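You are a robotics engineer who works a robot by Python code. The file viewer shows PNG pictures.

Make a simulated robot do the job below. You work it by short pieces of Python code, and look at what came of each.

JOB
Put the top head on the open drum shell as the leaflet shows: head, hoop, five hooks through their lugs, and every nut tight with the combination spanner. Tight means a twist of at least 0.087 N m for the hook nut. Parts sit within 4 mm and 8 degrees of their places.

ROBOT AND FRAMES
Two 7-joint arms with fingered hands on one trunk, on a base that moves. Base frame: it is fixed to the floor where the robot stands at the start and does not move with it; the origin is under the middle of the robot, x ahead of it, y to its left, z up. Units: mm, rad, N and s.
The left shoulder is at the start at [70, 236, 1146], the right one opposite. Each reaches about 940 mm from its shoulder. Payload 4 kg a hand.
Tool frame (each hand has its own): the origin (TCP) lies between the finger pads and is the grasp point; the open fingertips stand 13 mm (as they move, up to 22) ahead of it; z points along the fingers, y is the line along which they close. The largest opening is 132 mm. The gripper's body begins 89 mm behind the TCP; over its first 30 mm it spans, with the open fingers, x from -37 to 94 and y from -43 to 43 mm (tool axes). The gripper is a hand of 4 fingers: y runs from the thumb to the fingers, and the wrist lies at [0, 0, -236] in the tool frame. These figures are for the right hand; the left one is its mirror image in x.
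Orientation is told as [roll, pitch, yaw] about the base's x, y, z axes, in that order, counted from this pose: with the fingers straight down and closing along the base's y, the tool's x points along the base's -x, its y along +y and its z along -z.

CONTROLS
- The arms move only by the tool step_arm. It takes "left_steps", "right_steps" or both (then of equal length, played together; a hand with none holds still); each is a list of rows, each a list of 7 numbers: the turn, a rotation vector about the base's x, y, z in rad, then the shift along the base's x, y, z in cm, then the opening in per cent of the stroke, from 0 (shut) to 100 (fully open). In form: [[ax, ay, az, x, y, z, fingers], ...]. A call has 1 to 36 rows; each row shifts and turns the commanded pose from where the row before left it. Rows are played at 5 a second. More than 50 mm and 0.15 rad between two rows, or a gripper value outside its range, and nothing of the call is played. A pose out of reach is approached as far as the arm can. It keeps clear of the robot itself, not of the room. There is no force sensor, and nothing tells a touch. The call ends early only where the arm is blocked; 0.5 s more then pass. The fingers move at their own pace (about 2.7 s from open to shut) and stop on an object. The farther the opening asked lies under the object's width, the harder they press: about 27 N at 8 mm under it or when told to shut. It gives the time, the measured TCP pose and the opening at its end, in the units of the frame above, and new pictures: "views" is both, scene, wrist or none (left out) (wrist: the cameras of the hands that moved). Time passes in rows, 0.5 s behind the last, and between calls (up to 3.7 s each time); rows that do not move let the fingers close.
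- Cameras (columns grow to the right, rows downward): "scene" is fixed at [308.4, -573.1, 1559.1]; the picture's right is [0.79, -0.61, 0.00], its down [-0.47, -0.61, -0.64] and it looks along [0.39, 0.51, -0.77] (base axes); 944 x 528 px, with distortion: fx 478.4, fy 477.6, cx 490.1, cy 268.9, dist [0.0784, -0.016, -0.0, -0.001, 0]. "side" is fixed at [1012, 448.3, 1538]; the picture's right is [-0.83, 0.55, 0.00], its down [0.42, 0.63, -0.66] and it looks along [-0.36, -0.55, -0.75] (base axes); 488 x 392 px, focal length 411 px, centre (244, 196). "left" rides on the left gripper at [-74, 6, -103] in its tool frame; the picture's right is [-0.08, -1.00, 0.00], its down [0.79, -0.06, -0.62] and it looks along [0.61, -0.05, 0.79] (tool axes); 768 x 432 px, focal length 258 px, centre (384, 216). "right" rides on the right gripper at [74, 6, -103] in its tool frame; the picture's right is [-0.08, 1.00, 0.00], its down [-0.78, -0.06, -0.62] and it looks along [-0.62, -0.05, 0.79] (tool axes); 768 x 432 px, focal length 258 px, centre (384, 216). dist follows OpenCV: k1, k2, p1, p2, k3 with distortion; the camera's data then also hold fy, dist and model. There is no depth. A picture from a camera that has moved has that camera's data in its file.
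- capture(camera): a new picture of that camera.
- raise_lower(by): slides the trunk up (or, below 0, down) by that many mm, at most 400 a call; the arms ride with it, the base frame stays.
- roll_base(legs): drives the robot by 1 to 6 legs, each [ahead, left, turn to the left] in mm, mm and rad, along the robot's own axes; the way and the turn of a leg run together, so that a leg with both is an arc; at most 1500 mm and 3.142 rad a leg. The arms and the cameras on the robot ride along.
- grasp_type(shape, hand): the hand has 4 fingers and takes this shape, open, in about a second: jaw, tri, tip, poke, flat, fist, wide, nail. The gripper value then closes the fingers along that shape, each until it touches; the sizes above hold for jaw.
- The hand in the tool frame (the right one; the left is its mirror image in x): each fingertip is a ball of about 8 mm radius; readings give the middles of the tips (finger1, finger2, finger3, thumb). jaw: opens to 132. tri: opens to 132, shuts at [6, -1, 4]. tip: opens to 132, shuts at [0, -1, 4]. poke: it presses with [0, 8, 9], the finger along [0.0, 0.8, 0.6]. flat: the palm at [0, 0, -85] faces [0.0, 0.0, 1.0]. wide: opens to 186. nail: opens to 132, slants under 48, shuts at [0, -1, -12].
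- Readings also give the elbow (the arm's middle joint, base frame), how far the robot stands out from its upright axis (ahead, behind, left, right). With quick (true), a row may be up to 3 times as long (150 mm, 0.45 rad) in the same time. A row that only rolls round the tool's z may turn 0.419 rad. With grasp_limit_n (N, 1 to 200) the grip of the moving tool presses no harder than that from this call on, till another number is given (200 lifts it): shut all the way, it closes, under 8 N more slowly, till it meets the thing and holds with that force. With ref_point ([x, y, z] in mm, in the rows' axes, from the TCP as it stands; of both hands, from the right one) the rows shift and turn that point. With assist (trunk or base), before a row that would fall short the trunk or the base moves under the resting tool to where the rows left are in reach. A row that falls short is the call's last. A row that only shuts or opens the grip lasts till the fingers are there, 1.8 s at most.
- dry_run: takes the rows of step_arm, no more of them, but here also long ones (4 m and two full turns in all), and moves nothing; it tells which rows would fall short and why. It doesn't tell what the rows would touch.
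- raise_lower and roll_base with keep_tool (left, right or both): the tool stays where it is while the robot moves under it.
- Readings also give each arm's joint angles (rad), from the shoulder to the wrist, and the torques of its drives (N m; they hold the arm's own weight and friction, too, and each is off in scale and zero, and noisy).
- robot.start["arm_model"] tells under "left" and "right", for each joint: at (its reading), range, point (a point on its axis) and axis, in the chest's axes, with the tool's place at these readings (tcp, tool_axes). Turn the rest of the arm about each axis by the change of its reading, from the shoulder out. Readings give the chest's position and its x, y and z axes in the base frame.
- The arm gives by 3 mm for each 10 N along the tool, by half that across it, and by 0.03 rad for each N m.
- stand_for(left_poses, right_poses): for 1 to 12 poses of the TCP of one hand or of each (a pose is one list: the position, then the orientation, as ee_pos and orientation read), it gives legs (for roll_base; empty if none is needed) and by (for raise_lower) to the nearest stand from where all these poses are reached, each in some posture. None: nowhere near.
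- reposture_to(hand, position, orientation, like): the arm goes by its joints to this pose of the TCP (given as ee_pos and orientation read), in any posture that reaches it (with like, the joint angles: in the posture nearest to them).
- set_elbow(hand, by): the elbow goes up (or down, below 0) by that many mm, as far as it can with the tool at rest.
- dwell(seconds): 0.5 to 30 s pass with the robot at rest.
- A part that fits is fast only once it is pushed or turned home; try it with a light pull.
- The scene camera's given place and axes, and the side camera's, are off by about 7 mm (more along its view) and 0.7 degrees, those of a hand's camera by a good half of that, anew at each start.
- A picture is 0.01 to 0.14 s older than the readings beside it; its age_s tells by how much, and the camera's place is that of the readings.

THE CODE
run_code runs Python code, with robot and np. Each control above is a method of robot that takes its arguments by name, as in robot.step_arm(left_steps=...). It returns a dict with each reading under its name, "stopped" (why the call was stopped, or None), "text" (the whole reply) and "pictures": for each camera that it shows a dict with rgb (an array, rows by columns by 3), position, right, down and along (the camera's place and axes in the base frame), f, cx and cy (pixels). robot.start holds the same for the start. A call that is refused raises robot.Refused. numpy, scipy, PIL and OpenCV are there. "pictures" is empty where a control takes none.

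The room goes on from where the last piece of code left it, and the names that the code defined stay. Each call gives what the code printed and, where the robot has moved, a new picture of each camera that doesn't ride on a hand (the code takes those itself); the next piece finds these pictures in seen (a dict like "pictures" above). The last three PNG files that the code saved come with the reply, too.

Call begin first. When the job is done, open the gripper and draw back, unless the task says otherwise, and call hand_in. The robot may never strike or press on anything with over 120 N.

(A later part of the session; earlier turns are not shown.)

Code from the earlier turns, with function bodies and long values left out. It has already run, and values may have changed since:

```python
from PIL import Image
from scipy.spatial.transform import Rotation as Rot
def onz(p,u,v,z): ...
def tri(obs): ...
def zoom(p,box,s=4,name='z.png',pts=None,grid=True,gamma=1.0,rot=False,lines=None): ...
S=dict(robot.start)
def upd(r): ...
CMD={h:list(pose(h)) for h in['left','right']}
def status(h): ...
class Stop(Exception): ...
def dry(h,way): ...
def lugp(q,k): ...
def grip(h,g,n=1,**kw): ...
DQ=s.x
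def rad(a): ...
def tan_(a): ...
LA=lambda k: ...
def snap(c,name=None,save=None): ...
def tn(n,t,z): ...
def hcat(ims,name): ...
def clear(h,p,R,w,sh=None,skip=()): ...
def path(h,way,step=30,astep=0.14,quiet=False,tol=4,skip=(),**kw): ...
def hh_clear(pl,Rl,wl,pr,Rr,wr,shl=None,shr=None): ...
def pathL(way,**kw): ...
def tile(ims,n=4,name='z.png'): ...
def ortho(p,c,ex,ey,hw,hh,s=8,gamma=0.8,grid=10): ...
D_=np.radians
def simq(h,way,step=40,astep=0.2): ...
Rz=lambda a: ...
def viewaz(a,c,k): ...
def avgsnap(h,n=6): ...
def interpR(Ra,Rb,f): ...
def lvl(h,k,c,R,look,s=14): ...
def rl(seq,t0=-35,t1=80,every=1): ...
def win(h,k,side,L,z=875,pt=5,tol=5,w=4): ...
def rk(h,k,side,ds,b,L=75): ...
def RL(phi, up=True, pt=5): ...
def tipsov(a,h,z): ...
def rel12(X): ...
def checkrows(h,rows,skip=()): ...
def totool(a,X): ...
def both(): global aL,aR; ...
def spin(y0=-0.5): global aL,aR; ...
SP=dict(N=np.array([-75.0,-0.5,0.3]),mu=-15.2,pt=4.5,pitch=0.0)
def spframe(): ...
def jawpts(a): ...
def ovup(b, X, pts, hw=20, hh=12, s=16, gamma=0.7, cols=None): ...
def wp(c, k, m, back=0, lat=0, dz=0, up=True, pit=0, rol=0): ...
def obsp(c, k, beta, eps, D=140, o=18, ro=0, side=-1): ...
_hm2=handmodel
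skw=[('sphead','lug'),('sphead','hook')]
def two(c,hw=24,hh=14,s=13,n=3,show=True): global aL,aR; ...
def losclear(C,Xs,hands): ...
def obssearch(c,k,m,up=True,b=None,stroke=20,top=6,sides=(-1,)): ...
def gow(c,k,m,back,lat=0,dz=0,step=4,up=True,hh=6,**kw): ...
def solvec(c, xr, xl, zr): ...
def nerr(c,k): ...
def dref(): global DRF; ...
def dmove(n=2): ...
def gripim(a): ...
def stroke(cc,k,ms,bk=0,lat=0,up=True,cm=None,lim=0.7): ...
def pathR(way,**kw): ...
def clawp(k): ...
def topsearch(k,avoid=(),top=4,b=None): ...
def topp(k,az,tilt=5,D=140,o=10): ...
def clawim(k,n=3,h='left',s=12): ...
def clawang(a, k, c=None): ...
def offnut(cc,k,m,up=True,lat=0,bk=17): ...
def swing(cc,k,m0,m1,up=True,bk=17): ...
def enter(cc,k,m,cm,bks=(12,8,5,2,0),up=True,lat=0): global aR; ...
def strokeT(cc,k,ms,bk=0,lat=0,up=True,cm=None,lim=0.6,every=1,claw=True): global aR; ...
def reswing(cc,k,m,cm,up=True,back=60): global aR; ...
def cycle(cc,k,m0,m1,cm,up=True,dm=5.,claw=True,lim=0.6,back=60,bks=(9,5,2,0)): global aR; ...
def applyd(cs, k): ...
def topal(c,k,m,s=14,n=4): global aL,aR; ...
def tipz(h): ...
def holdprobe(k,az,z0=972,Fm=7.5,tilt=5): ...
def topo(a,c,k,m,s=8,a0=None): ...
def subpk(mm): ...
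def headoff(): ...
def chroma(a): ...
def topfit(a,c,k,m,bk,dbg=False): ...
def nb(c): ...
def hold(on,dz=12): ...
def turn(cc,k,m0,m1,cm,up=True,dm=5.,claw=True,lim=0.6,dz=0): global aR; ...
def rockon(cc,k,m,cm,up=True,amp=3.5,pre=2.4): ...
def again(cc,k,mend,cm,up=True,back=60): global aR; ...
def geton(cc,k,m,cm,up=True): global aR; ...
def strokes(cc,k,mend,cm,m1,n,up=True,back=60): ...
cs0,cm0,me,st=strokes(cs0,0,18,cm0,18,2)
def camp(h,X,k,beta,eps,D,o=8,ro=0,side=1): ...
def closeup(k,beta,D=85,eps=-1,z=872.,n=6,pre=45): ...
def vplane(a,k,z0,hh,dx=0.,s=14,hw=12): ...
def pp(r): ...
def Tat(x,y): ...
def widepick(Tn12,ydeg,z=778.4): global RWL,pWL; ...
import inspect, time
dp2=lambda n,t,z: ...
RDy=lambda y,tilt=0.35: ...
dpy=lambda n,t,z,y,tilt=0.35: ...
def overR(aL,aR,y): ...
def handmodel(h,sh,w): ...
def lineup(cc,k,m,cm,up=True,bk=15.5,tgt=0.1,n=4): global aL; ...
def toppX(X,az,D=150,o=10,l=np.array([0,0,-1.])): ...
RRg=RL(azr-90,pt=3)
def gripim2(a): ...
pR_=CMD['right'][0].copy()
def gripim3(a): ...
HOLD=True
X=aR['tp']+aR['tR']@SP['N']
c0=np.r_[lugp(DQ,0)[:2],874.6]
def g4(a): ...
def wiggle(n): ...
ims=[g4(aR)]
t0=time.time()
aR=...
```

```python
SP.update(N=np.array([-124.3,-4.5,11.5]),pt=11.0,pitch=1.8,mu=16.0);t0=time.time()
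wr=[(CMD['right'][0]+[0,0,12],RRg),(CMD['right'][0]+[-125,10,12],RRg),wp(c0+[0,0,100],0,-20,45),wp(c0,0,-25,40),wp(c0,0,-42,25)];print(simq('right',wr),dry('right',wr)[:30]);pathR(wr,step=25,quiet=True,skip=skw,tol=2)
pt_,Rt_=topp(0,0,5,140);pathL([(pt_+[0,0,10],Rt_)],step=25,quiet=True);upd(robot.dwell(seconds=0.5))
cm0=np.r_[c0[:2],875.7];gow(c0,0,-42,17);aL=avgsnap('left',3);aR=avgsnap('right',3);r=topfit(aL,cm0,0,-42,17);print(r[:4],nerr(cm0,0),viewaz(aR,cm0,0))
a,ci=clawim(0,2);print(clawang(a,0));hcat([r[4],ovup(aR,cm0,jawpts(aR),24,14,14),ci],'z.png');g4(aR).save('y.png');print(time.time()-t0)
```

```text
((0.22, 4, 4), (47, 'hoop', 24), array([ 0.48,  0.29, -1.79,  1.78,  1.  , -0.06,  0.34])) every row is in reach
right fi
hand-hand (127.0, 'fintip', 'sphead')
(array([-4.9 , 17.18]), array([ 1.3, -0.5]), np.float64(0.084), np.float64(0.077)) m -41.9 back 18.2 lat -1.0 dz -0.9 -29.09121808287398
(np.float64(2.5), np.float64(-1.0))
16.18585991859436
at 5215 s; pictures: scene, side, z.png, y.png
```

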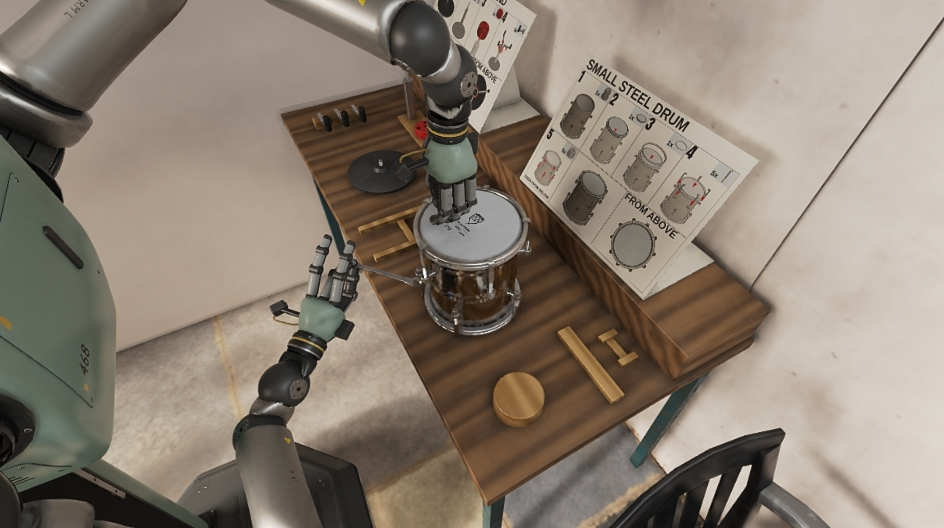

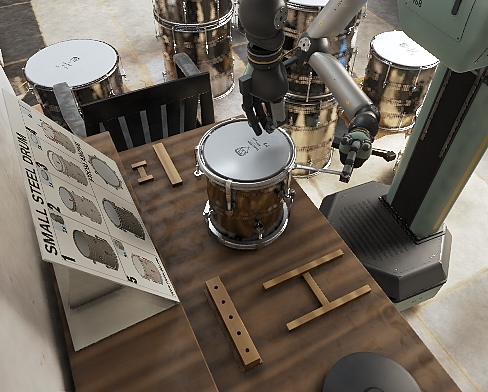

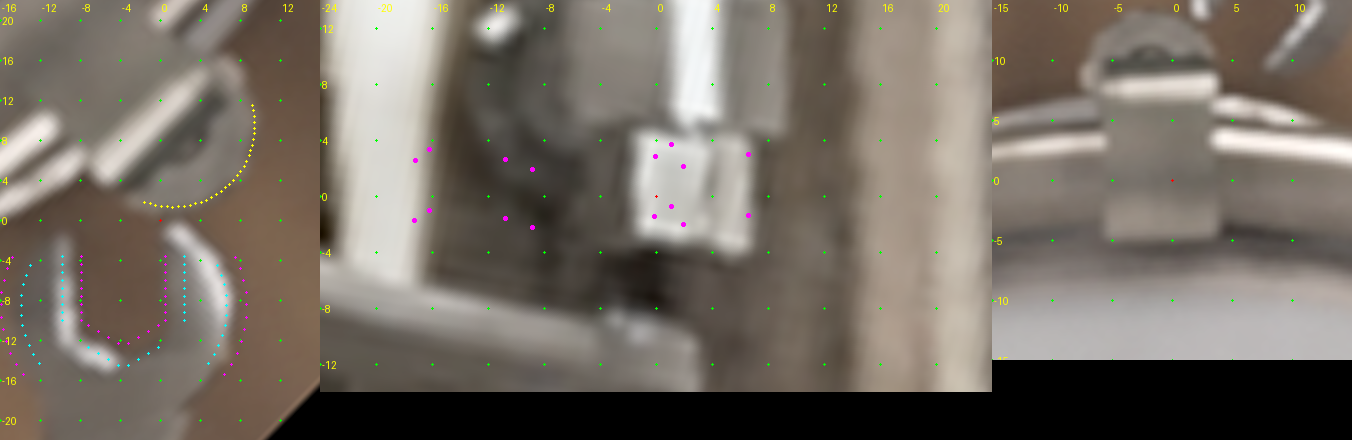

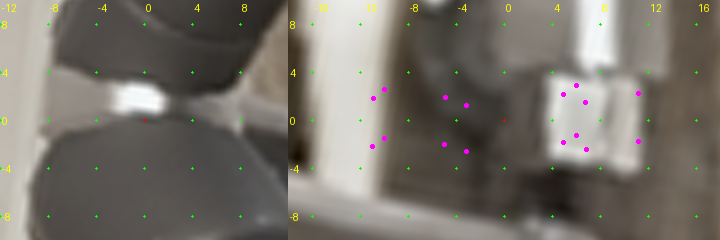

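```python
t0=time.time();grip('right',0,1,grasp_limit_n=8)
pathL([(pt_+[60,30,110],Rt_)],step=30,quiet=True)
SP.update(N=np.array([-123.3,-16.,11.5]),pt=11.0,pitch=7.2,mu=16.0)
cT=np.r_[DQ[:2],1012.]+10*rad(LA(0))
pathR([wp(c0,0,-35,40),wp(c0+[0,0,137],0,-25,40),wp(cT,0,-10,0)],step=30,quiet=True,skip=skw,tol=-3)
def g4(a):
    X=a['tp']+a['tR']@SP['N'];Xr=a['tp']+a['tR']@np.array([0,-0.5,4]);im=Image.new('RGB',(720,288));im.paste(ovup(a,Xr,[],12,12,12),(0,0));im.paste(ovup(a,X,jawpts(a),18,12,12),(288,0));return im
def wiggle(n):
    for q_ in range(n):pathR([wp(cT,0,-10+d,0) for d in(6,-6,6,-6,6,-6,0)],step=50,astep=0.051,quiet=True,tol=1,hh=3)
ims=[g4(avgsnap('right',3))];print(S['right_fingertips'][1::2])
for j in range(3):
    wiggle(2);aR=avgsnap('right',3);ims.append(g4(aR));print(S['right_fingertips'][1::2])
tile(ims,2);print(time.time()-t0)
```

```text
hand-hand (145.9, 'fintip', 'sphead')
[[-0.2, 4.8, 5.1], [0.7, -7.5, 3.2]]
[[-0.2, 4.8, 5.1], [-0.1, -5.1, 3.1]]
[[-0.2, 4.8, 5.1], [-0.1, -5.1, 3.1]]
[[-0.2, 4.8, 5.1], [-0.1, -5.1, 3.1]]
59.847198247909546
at 5261 s; pictures: scene, side, z.png
```

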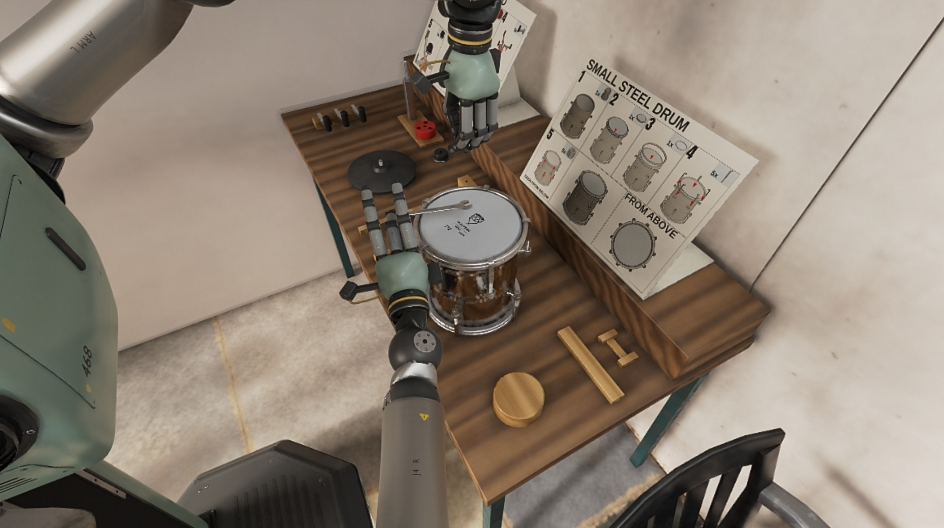

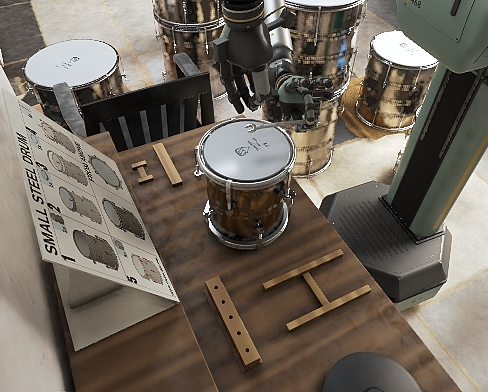

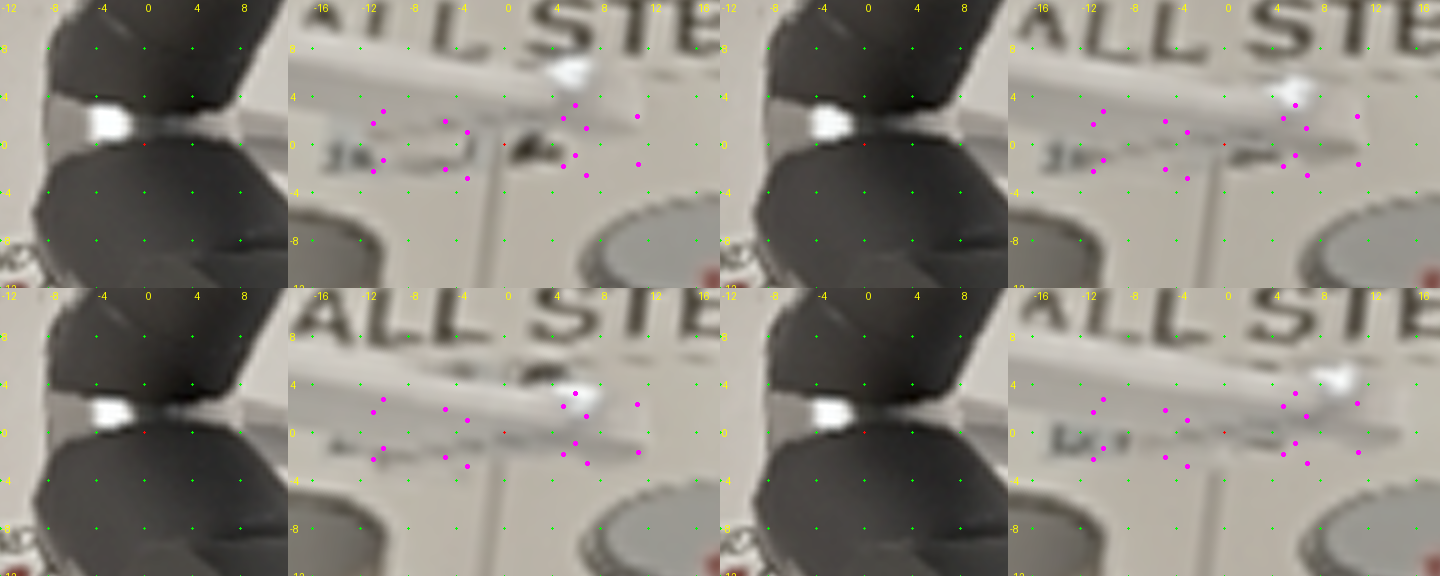

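```python
t0=time.time();grip('right',0,3,grasp_limit_n=5.5);SP.update(pt=15.0)
ims=[g4(avgsnap('right',3))];print(S['right_fingertips'][1::2])
for j in range(3):
    wiggle(2);aR=avgsnap('right',3);ims.append(g4(aR));print(S['right_fingertips'][1::2])
tile(ims,2);print(time.time()-t0)
```

```text
[[-0.4, 4.8, 4.1], [0.5, -6.7, 3.7]]
[[-0.9, 4.7, 4.8], [0.5, -6.7, 3.7]]
[[0.5, 4.6, 4.7], [-0.9, -7.0, 3.7]]
[[0.5, 4.6, 4.7], [-0.9, -7.0, 3.7]]
48.36275625228882
at 5302 s; pictures: scene, side, z.png
```

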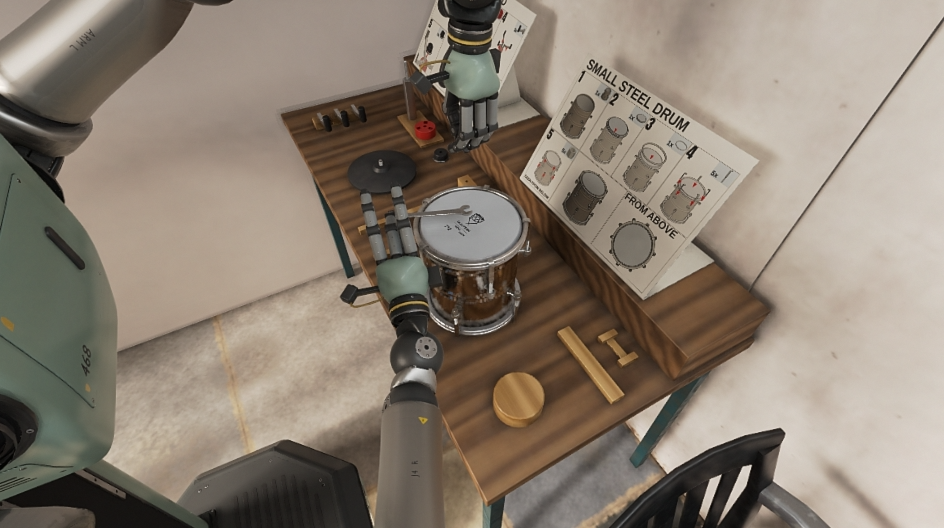

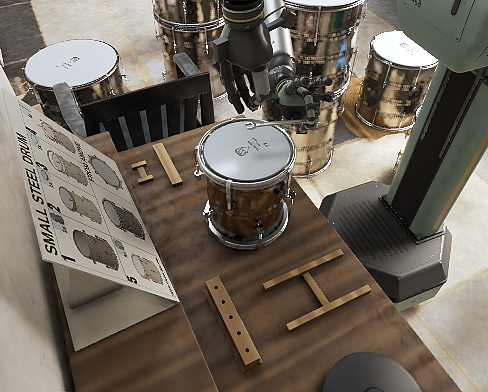

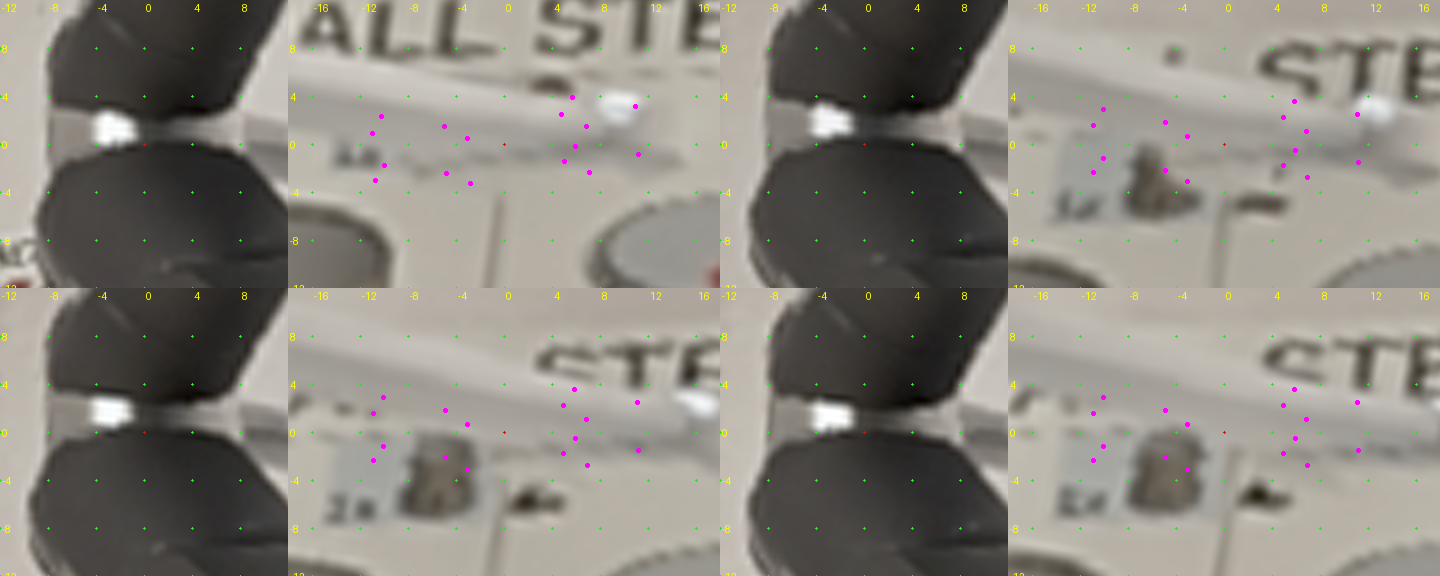

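```python
P0=np.array([0,-0.5,4.3]);PS=dict(psi=-3.5)
def setpsi(psi=None,**kw):
    SP.update(kw)
    if psi is not None:PS['psi']=float(psi)
    SP['mu']=PS['psi'];SP['N']=P0+124.2*spframe()[:,0];SP['mu']=PS['psi']+13.0
setpsi(-3.5,pt=9.,pitch=7.0);print(SP)
def handmodel(h,sh,w):
    Sp,Nm=_hm2(h,sh,w)
    if h=='right' and HOLD:
        F=spframe();hd=(SP['N']-P0)/124.2
        E=[np.r_[SP['N']-L*hd,5.2] for L in range(20,121,10)];n1=len(E)
        E+=[np.r_[SP['N']+F@[x,y,0],r] for x,y,r in[(6,6.8,2),(6,-6.8,2),(1,8.5,2.8),(1,-8.5,2.8),(-5,7.5,2.8),(-5,-7.5,2.8),(-9,0,3)]]
        Sp=np.vstack([Sp,E]);Nm=np.r_[Nm,['sphandle']*n1,['sphead']*(len(E)-n1)]
    return Sp,Nm
t0=time.time()
wr=[wp(c0+[0,0,137],0,-20,45),wp(c0,0,-25,42),wp(c0,0,-42,24)];print(simq('right',wr),dry('right',wr)[:30]);pathR(wr,step=35,quiet=True,skip=skw,tol=2)
pathL([(pt_+[0,0,10],Rt_)],step=40,quiet=True)
aL=avgsnap('left',2);aR=avgsnap('right',3);A=LA(0)+D_(-42);print(nerr(cm0,0))
hcat([ortho(aL,cm0+16*rad(A),tan_(A),-rad(A),22,28,s=8,grid=4,gamma=0.7),ovup(aR,cm0,jawpts(aR),32,16,14)],'z.png');print(time.time()-t0)
```

```text
{'N': array([-123.067,  -14.041,   -5.539]), 'mu': 9.5, 'pt': 9.0, 'pitch': 7.0}
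((0.24, 4, 3), (64, 'hook0', 24), array([ 0.63,  0.35, -1.88,  1.81,  0.93, -0.1 ,  0.39])) every row is in reach
right fi
hand-hand (126.1, 'fintip', 'sphead')
m -42.0 back 25.6 lat -2.5 dz -0.9
9.022241115570068
at 5307 s; pictures: scene, side, z.png
```

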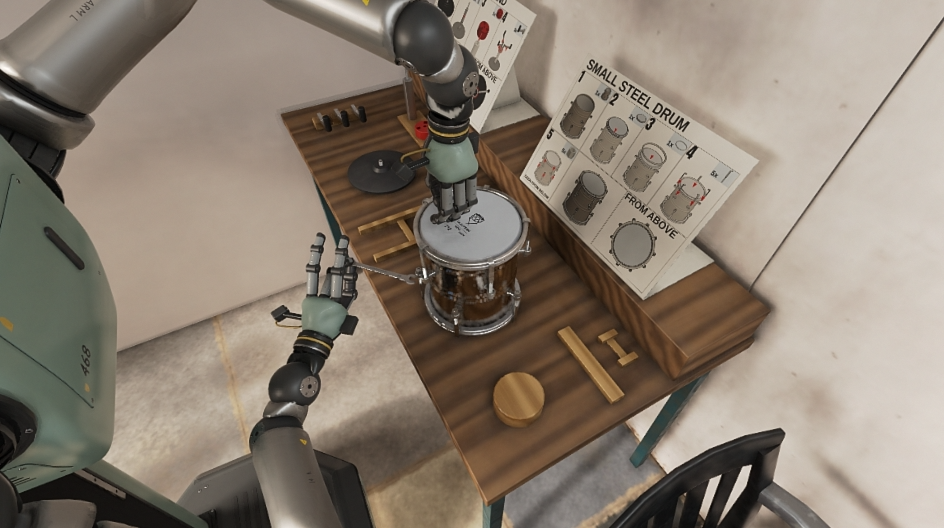

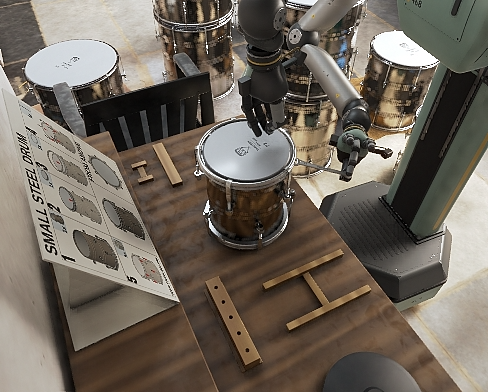

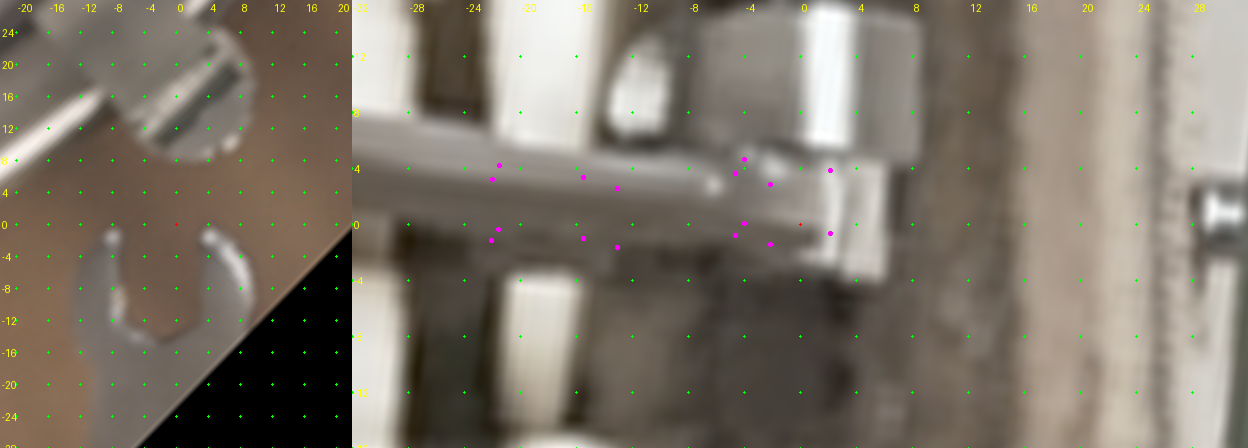

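```python
def lineup(cc,k,m,cm,up=True,bk=15.5,tgt=0.1,n=4):
    global aL
    A=LA(k)+D_(m);sg=1 if up else -1
    for i in range(n):
        gow(cc,k,m,bk,step=3,up=up);aL=avgsnap('left',1);r=topfit(aL,cm,k,m,bk);e=r[0]-[tgt,bk];print('top',r[0],end='; ')
        if r[2]<0.04 or r[3]<0.04 or np.abs(e).max()>5.5:r[4].save('x.png');print('bad top fit',r[2:4]);raise Stop()
        setpsi(PS['psi']-sg*0.9*np.degrees(e[0]/124.2))
        if i==0:cc=cc-0.7*e[1]*rad(A)
        if abs(e[0])<0.7:break
    else:
        if abs(e[0])>1.2:r[4].save('x.png');print('lineup not converging');raise Stop()
    aR_=snap('right');cm=aR_['tp']+aR_['tR']@SP['N']-r[0][1]*rad(A);print('psi %.1f'%PS['psi']);return cc,np.r_[cm[:2],875.7],r[4]
t0=time.time();cs0=c0+2.5*tan_(A)-[0,0,0.8];gow(cs0,0,-42,18);dref()
ok,cs0,cm0=geton(cs0,0,-42,cm0);print(ok,dmove(),cs0-c0,S['right_fingertips'][1::2],time.time()-t0)
aL=avgsnap('left',2);hcat([ortho(aL,cm0+6*rad(A),tan_(A),-rad(A),18,20,s=10,grid=4,gamma=0.7),g4(aR)],'z.png')
```

```text
top [ 0.66 16.41]; psi -3.7
rock [8.2, 8.2, 5.0, 2.4, 0.4] 0.3
view -26.0 m -40.9 back 0.3 lat -0.7 dz -3.6
True [-0.   -0.01  0.01] [-1.164 -2.303 -0.8  ] [[0.5, 4.6, 4.7], [0.0, -7.2, 3.0]] 55.3400092124939
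at 5320 s; pictures: scene, side, y.png, z.png
```

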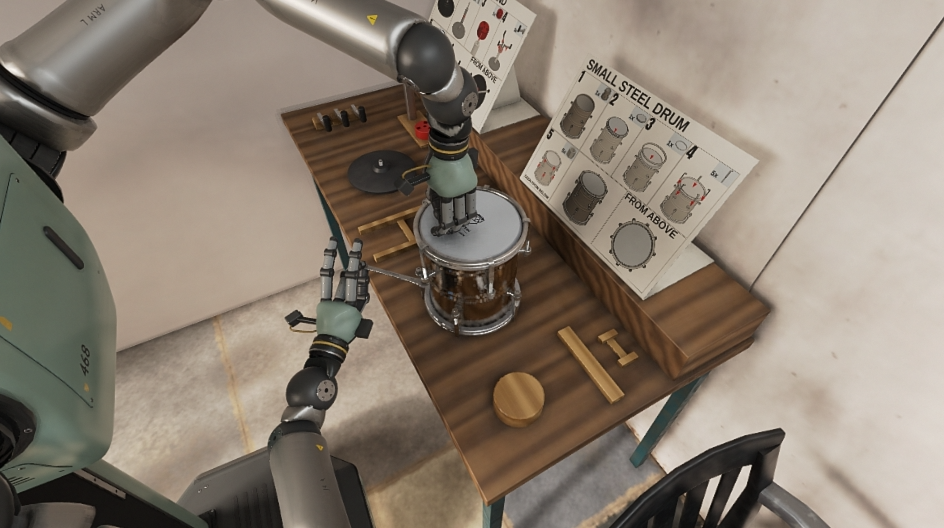

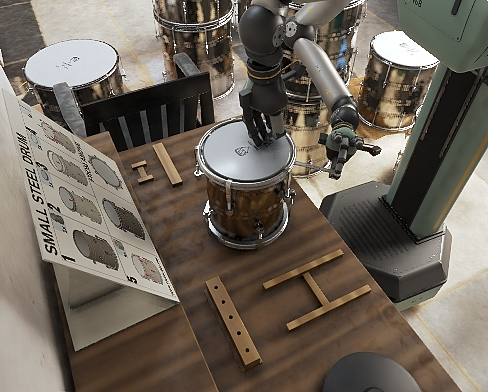

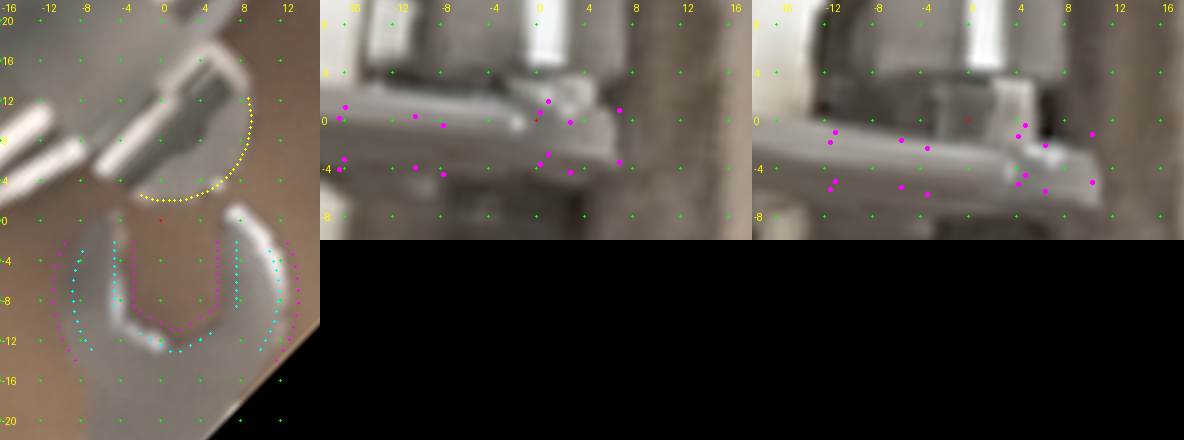

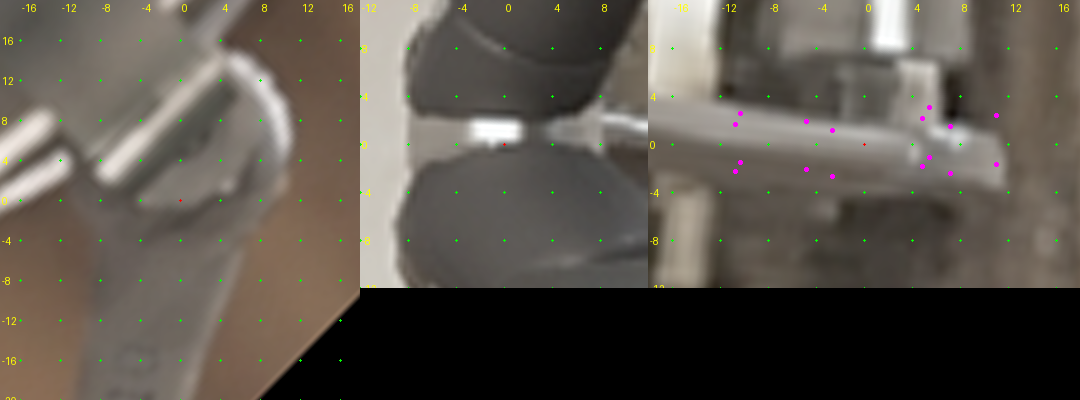

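```python
def turn(cc,k,m0,m1,cm,up=True,dm=7.5,claw=True,lim=0.6,dz=0,bk=0.5):
    global aR
    rows=[];stop=False;ms=list(np.arange(m0+dm,m1-2,dm))+[m1];log=[];mp=m0
    for i,m in enumerate(ms):
        pathR([wp(cc,k,x,bk,0,dz,up=up) for x in np.linspace(mp,m,4)[1:]],step=8,astep=0.06,quiet=True,skip=skw,tol=2,hh=6);mp=m
        d=dmove(1);stop=abs(d[2])>lim or np.hypot(*d[:2])>2;log.append((round(m),d.tolist()))
        if stop or i in(0,len(ms)//2,len(ms)-1):
            aR=avgsnap('right',2);im=Image.new('RGB',(1008,288));im.paste(g4(aR),(0,0))
            if claw:a,ci=clawim(k,1,s=9.6);im.paste(ci,(720,0))
            print(round(m,1),nerr(cm,k),'drum',d,'claw',[float(x) for x in clawang(a,k)] if claw else '');rows.append(im)
        if stop:print('DRUM MOVES',log[-4:]);break
    tile(rows,1);return m,stop
t0=time.time();cs0=cs0+[0,0,3.0];gow(cs0,0,-42.5,0.5,step=1.5);hold(False);dref()
me,stop=turn(cs0,0,-42.5,18,cm0);print(me,stop,time.time()-t0)
```

```text
-35.0 m -34.9 back -0.9 lat 0.8 dz 0.2 drum [ 0. -0.  0.] claw [0.0, -1.0]
-5.0 m -4.9 back -0.2 lat -1.5 dz -0.0 drum [-0.01  0.01  0.  ] claw [2.0, -1.6]
18 m 17.9 back -0.5 lat -0.2 dz 0.5 drum [-0.01  0.   -0.  ] claw [3.0, -1.1]
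18 False 65.88363337516785
at 5332 s; pictures: scene, side, z.png
```

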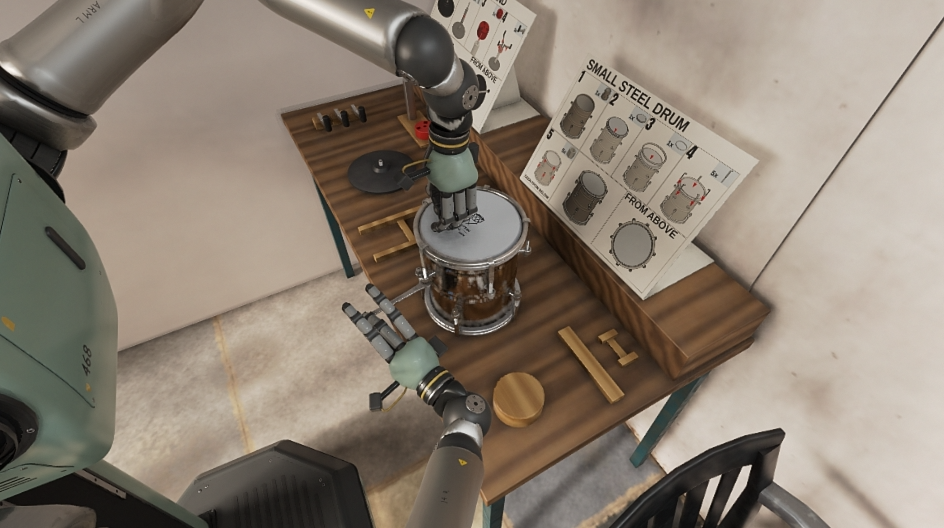

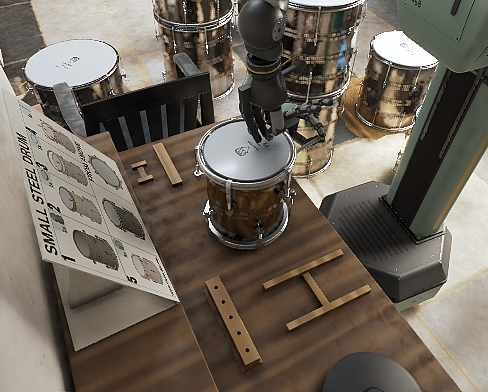

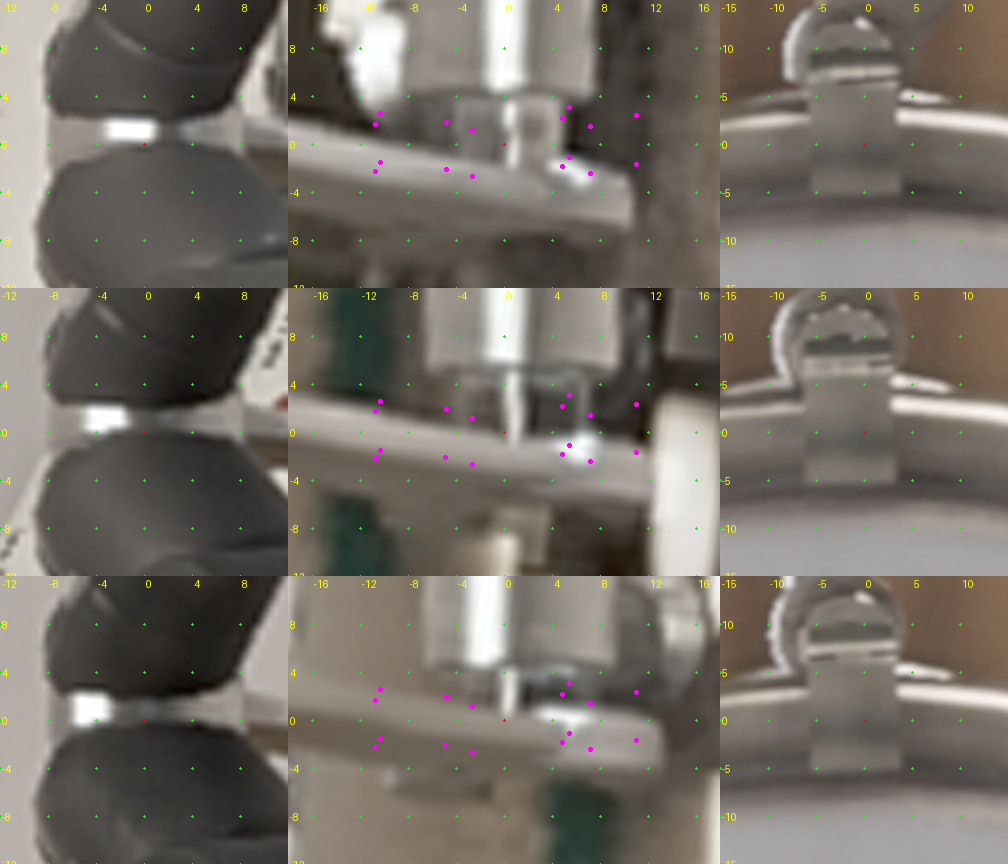

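```python
def geton(cc,k,m,cm,up=True,hd=True):
    global aR,GIM
    if hd:hold(True)
    cc,cm,i0=lineup(cc,k,m,cm,up);aR=snap('right');i1=ovup(aR,cm,jawpts(aR),18,12,10)
    ok=rockon(cc,k,m,cm,up);aR=snap('right');i2=ovup(aR,cm,jawpts(aR),18,12,10);print(nerr(cm,k))
    GIM=[i0.resize((175,240)),i1,i2];return ok,cc,cm
def turn(cc,k,m0,m1,cm,up=True,dm=12.,lim=0.6,dz=0,bk=0.5):
    global aR,GIM
    stop=False;ms=list(np.arange(m0+dm,m1-4,dm))+[m1];log=[];mp=m0
    for i,m in enumerate(ms):
        pathR([wp(cc,k,x,bk,0,dz,up=up) for x in np.linspace(mp,m,5)[1:]],step=8,astep=0.07,quiet=True,skip=skw,tol=2,hh=6);mp=m
        d=dmove(1);stop=abs(d[2])>lim or np.hypot(*d[:2])>2;log.append((round(m),d.tolist()))
        if stop:print('DRUM MOVES',log[-3:]);break
    aR=snap('right');a,ci=clawim(k,1,s=8);GIM+=[ovup(aR,cm,jawpts(aR),14,12,10),ci]
    print(round(m,1),nerr(cm,k),'drum',d,'claw',[float(x) for x in clawang(a,k)],S['right_fingertips'][1::2]);return m,stop
def rowim(L):
    im=Image.new('RGB',(sum(i.width for i in L),240));x=0
    for i in L:im.paste(i,(x,0));x+=i.width
    return im
def strokes(cc,k,mend,cm,m1,n,up=True,back=60,on=True):
    rows=[];st='on'
    try:
        for i in range(n):
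            if on or i:m=again(cc,k,mend,cm,up,back)
            else:m=mend
            ok,cc,cm=geton(cc,k,m,cm,up)
            if not ok:print('NOT ON');rows.append(rowim(GIM));mend=m;st='off';break
            hold(False);mend,stop=turn(cc,k,m+1,m1,cm,up);rows.append(rowim(GIM))
            if stop:st='tight';break
    finally:
        if rows:tile(rows,1)
    return cc,cm,mend,st
t0=time.time();cs0,cm0,me,st=strokes(cs0,0,18,cm0,18,2);print(me,st,time.time()-t0)
```

```text
top [ 1.43 15.95]; top [ 0.01 14.93]; psi -4.2
rock [6.9, 6.4, 4.4, 3.3, 1.5, 0.6] 0.1
m -41.8 back 0.1 lat 1.4 dz 0.3
18 m 18.4 back 0.4 lat -0.2 dz 1.5 drum [ 0.05 -0.54  0.13] claw [1.5, -2.2] [[-0.4, 4.7, 5.5], [-0.5, -5.4, 2.6]]
top [-1.6  14.33]; bad top fit (np.float64(0.003), np.float64(0.088))
Traceback (most recent call last):
  File "code696", line 33, in <module>
    t0=time.time();cs0,cm0,me,st=strokes(cs0,0,18,cm0,18,2);print(me,st,time.time()-t0)
                                 ~~~~~~~^^^^^^^^^^^^^^^^^^^
  File "code696", line 26, in strokes
    ok,cc,cm=geton(cc,k,m,cm,up)
             ~~~~~^^^^^^^^^^^^^^
  File "code696", line 4, in geton
    cc,cm,i0=lineup(cc,k,m,cm,up);aR=snap('right');i1=ovup(aR,cm,jawpts(aR),18,12,10)
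             ~~~~~~^^^^^^^^^^^^^^
  File "code694", line 6, in lineup
    if r[2]<0.04 or r[3]<0.04 or np.abs(e).max()>5.5:r[4].save('x.png');print('bad top fit',r[2:4]);raise Stop()
                                                                                                    ^^^^^^^^^^^^
Stop
at 5363 s; pictures: scene, side, x.png, z.png
```

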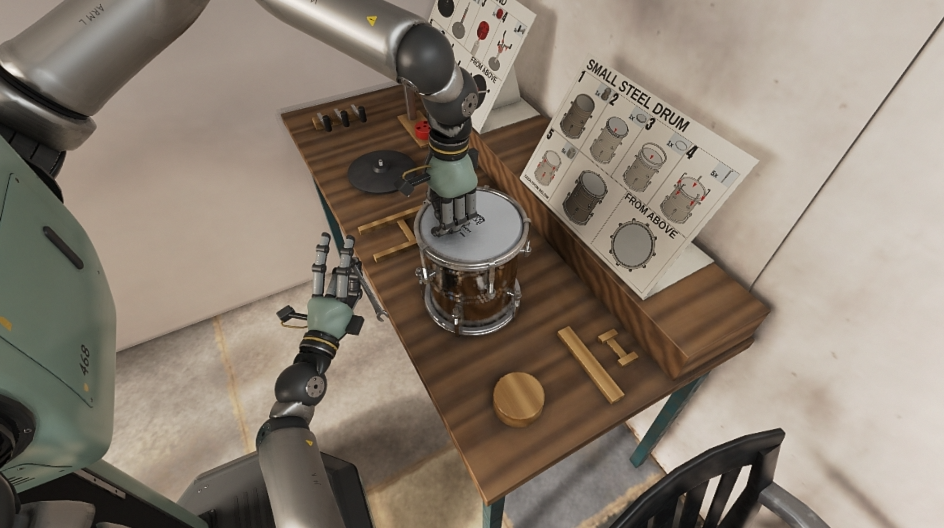

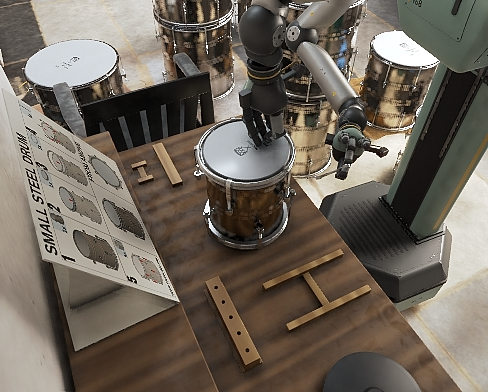

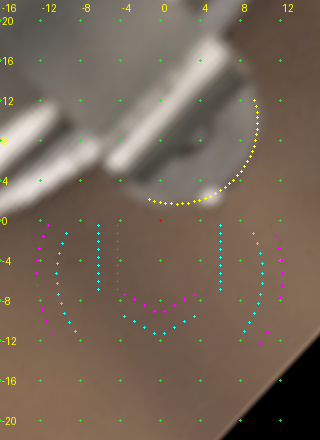

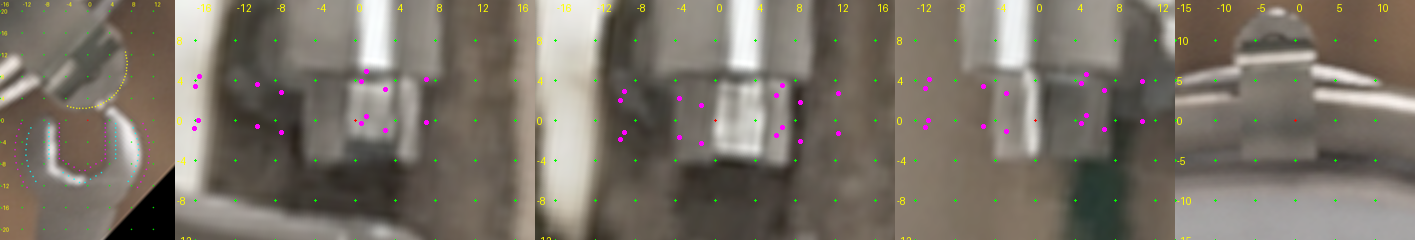

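```python
aR=avgsnap('right',3);sc=avgsnap('scene',3);sd=avgsnap('side',3);print(S['right_fingertips'],status('right'))
hcat([zoom(aR,(150,100,500,432),2,None,gamma=0.7),zoom(sc,(320,230,430,340),6,None)],'z.png');zoom(sd,(280,120,380,240),6,'y.png')
```

```text
[[22.6, 81.0, 1.2], [0.6, 4.0, 5.2], [-22.8, 79.9, 2.9], [0.8, -5.1, 3.1]] right p=[471.5  37.3 876.4] o=[ 1.727 -0.12  -0.881] w=0.0 err=[ 0.2  1.3 -0.2] aerr=[-0.001  0.002  0.006] q=[ 0.68  0.36 -1.91  1.82  0.96 -0.11  0.42]
at 5363 s; pictures: z.png, y.png
```

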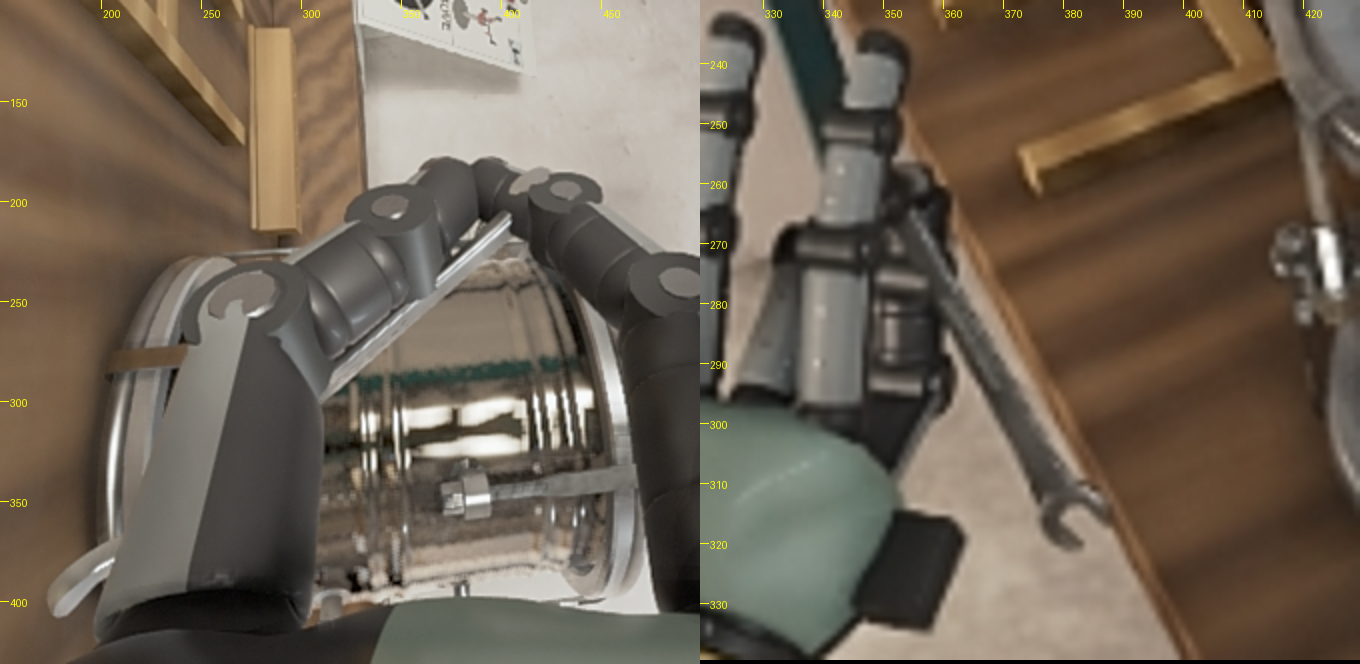

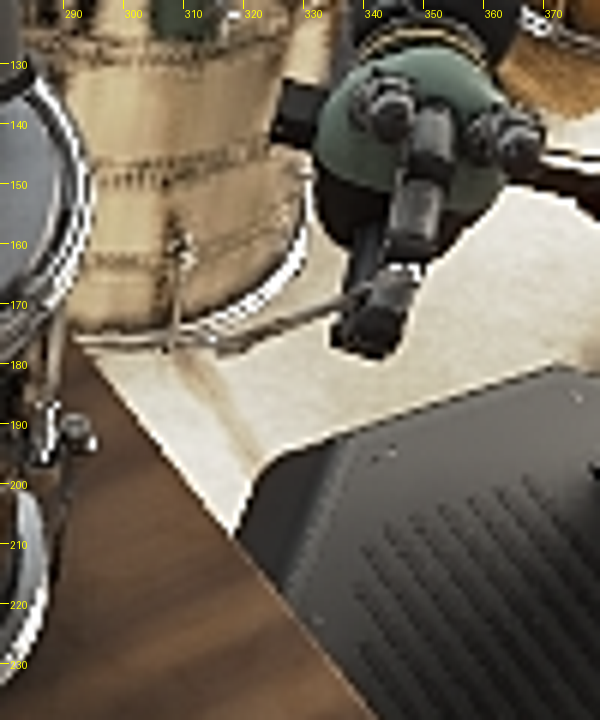

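```python
try:Hh=tri([(sc,381.3,314.5),(sd,318,177)])
except Exception as e_:print(e_);Hh=None
print(Hh)
Xr=aR['tp']+aR['tR']@P0
# head on the sphere of 124 mm round the ring, along each camera's ray
for a_,u_,v_ in((sc,381.3,314.5),(sd,318,177)):
    P1=onz(a_,u_,v_,800);d_=P1-a_['position'];d_/=np.linalg.norm(d_);ts=np.linspace(500,1100,6001);Q=a_['position']+ts[:,None]*d_;e_=np.abs(np.linalg.norm(Q-Xr,axis=1)-124)
    i_=np.where((e_[1:-1]<e_[:-2])&(e_[1:-1]<e_[2:]))[0]+1;print([(np.round(Q[j]),np.round(totool(aR,Q[j])),round(e_[j],1)) for j in i_])
```

```text
(array([465.412, -36.057, 801.964]), [array([2. , 0.2]), array([ 1.5, -0.2])])
[(array([449., -81., 868.]), array([-75.,  -3., -94.]), np.float64(0.0)), (array([471.,  -5., 761.]), array([ -18., -113.,  -46.]), np.float64(0.0))]
[(array([576.,  58., 947.]), array([-58.,  48., 102.]), np.float64(0.0)), (array([460., -46., 789.]), array([-46., -83., -76.]), np.float64(0.0))]
at 5363 s; pictures: none, as the robot has not moved
```

```python
HOLD=False;p0_,R0_=CMD['right'];zh=R0_[:,2]*[1,1,0];zh/=np.linalg.norm(zh);axp=np.cross([0,0,1.],zh)
def Rp(d):return Rot.from_rotvec(axp*D_(d)).as_matrix()@R0_
def rp(n,t,z,d):return (tn(n,t,z)-Rp(d)@P0,Rp(d))
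print(np.round(Rp(0)[:,2],2),np.round(Rp(50)[:,2],2))
wr=[rp(535,150,876,0),rp(532,168,822,0),rp(532,176,800,15),rp(532,183,778,35),rp(532,187,760,55)]
print([clear('right',*w,6) for w in wr],simq('right',wr),dry('right',wr)[:60])
pathR(wr[:1],step=20,quiet=True,hh=3);pathR(wr[1:2],step=15,quiet=True);a=snap('right');ims=[zoom(a,(150,100,500,432),1.3,None,gamma=0.7)]
pathR(wr[2:],step=6,astep=0.08,quiet=True,tol=2);a=avgsnap('right',2);ims.append(zoom(a,(150,100,500,432),1.3,None,gamma=0.7));print(S['right_fingertips']);tile(ims,2)
```

```text
[0.75 0.64 0.16] [ 0.58  0.49 -0.66]
[(54.8, 'thumb', 'low4'), (22.9, 'thumb', 'table'), (11.7, 'thumb', 'table'), (7.7, 'thumb', 'table'), (0.8, 'thumbdist', 'table')] ((0.42, 2, 10), (24, 'slab', 24), array([ 0.8 ,  0.01, -1.37,  1.51, -0.53, -0.88,  1.1 ])) every row is in reach
right fingertips at the last pose, as 
[[22.9, 80.5, 1.8], [0.2, 5.1, 5.2], [-22.8, 79.5, 3.9], [0.7, -4.5, 2.5]]
at 5370 s; pictures: scene, side, z.png
```

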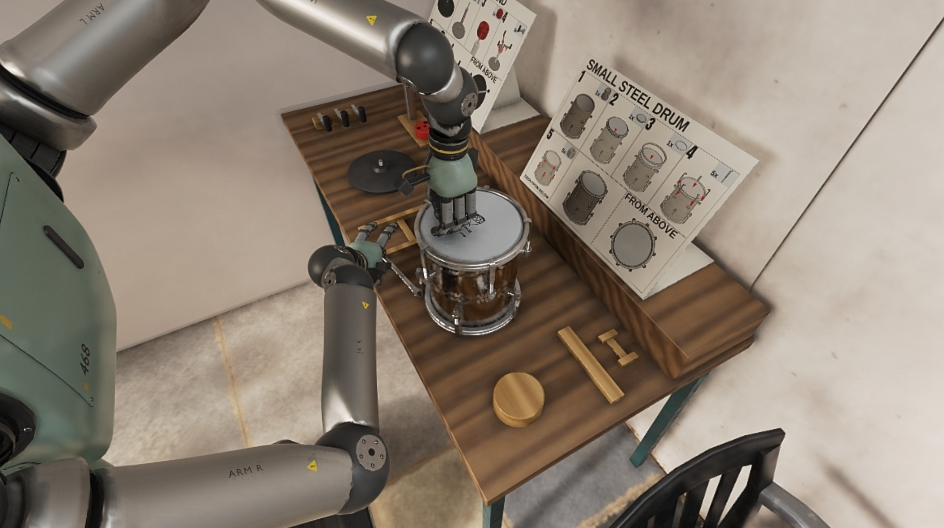

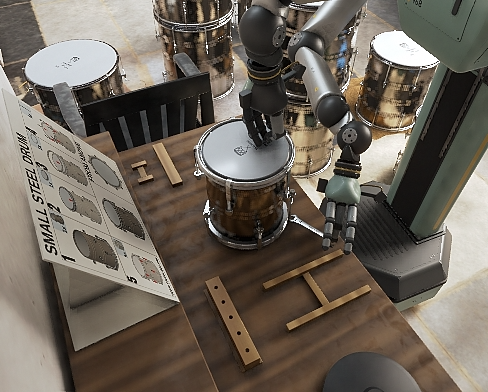

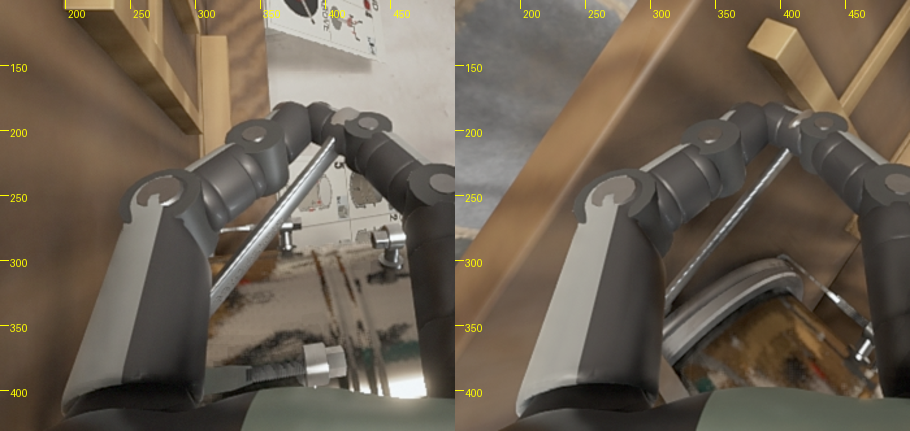

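```python
path('right',[(rp(532,187,764,60)[0],Rp(60),4),(rp(532,187,767,65)[0],Rp(65),12)],step=3,astep=0.04,quiet=True,tol=-2,grasp_limit_n=12);grip('right',12,3);a=avgsnap('right',2);print(S['right_fingertips']);ims=[zoom(a,(150,100,500,432),1.3,None,gamma=0.7)]
path('right',[(rp(532,187,775,70)[0],Rp(70),22)],step=3,astep=0.04,quiet=True,tol=-2);grip('right',22,2);a=avgsnap('right',2);ims.append(zoom(a,(150,100,500,432),1.3,None,gamma=0.7));tile(ims,2)
```

```text
[[22.8, 102.5, -12.1], [-0.1, 16.3, 5.2], [-22.9, 100.7, -9.7], [0.0, -18.0, 3.9]]
at 5378 s; pictures: scene, side, z.png
```

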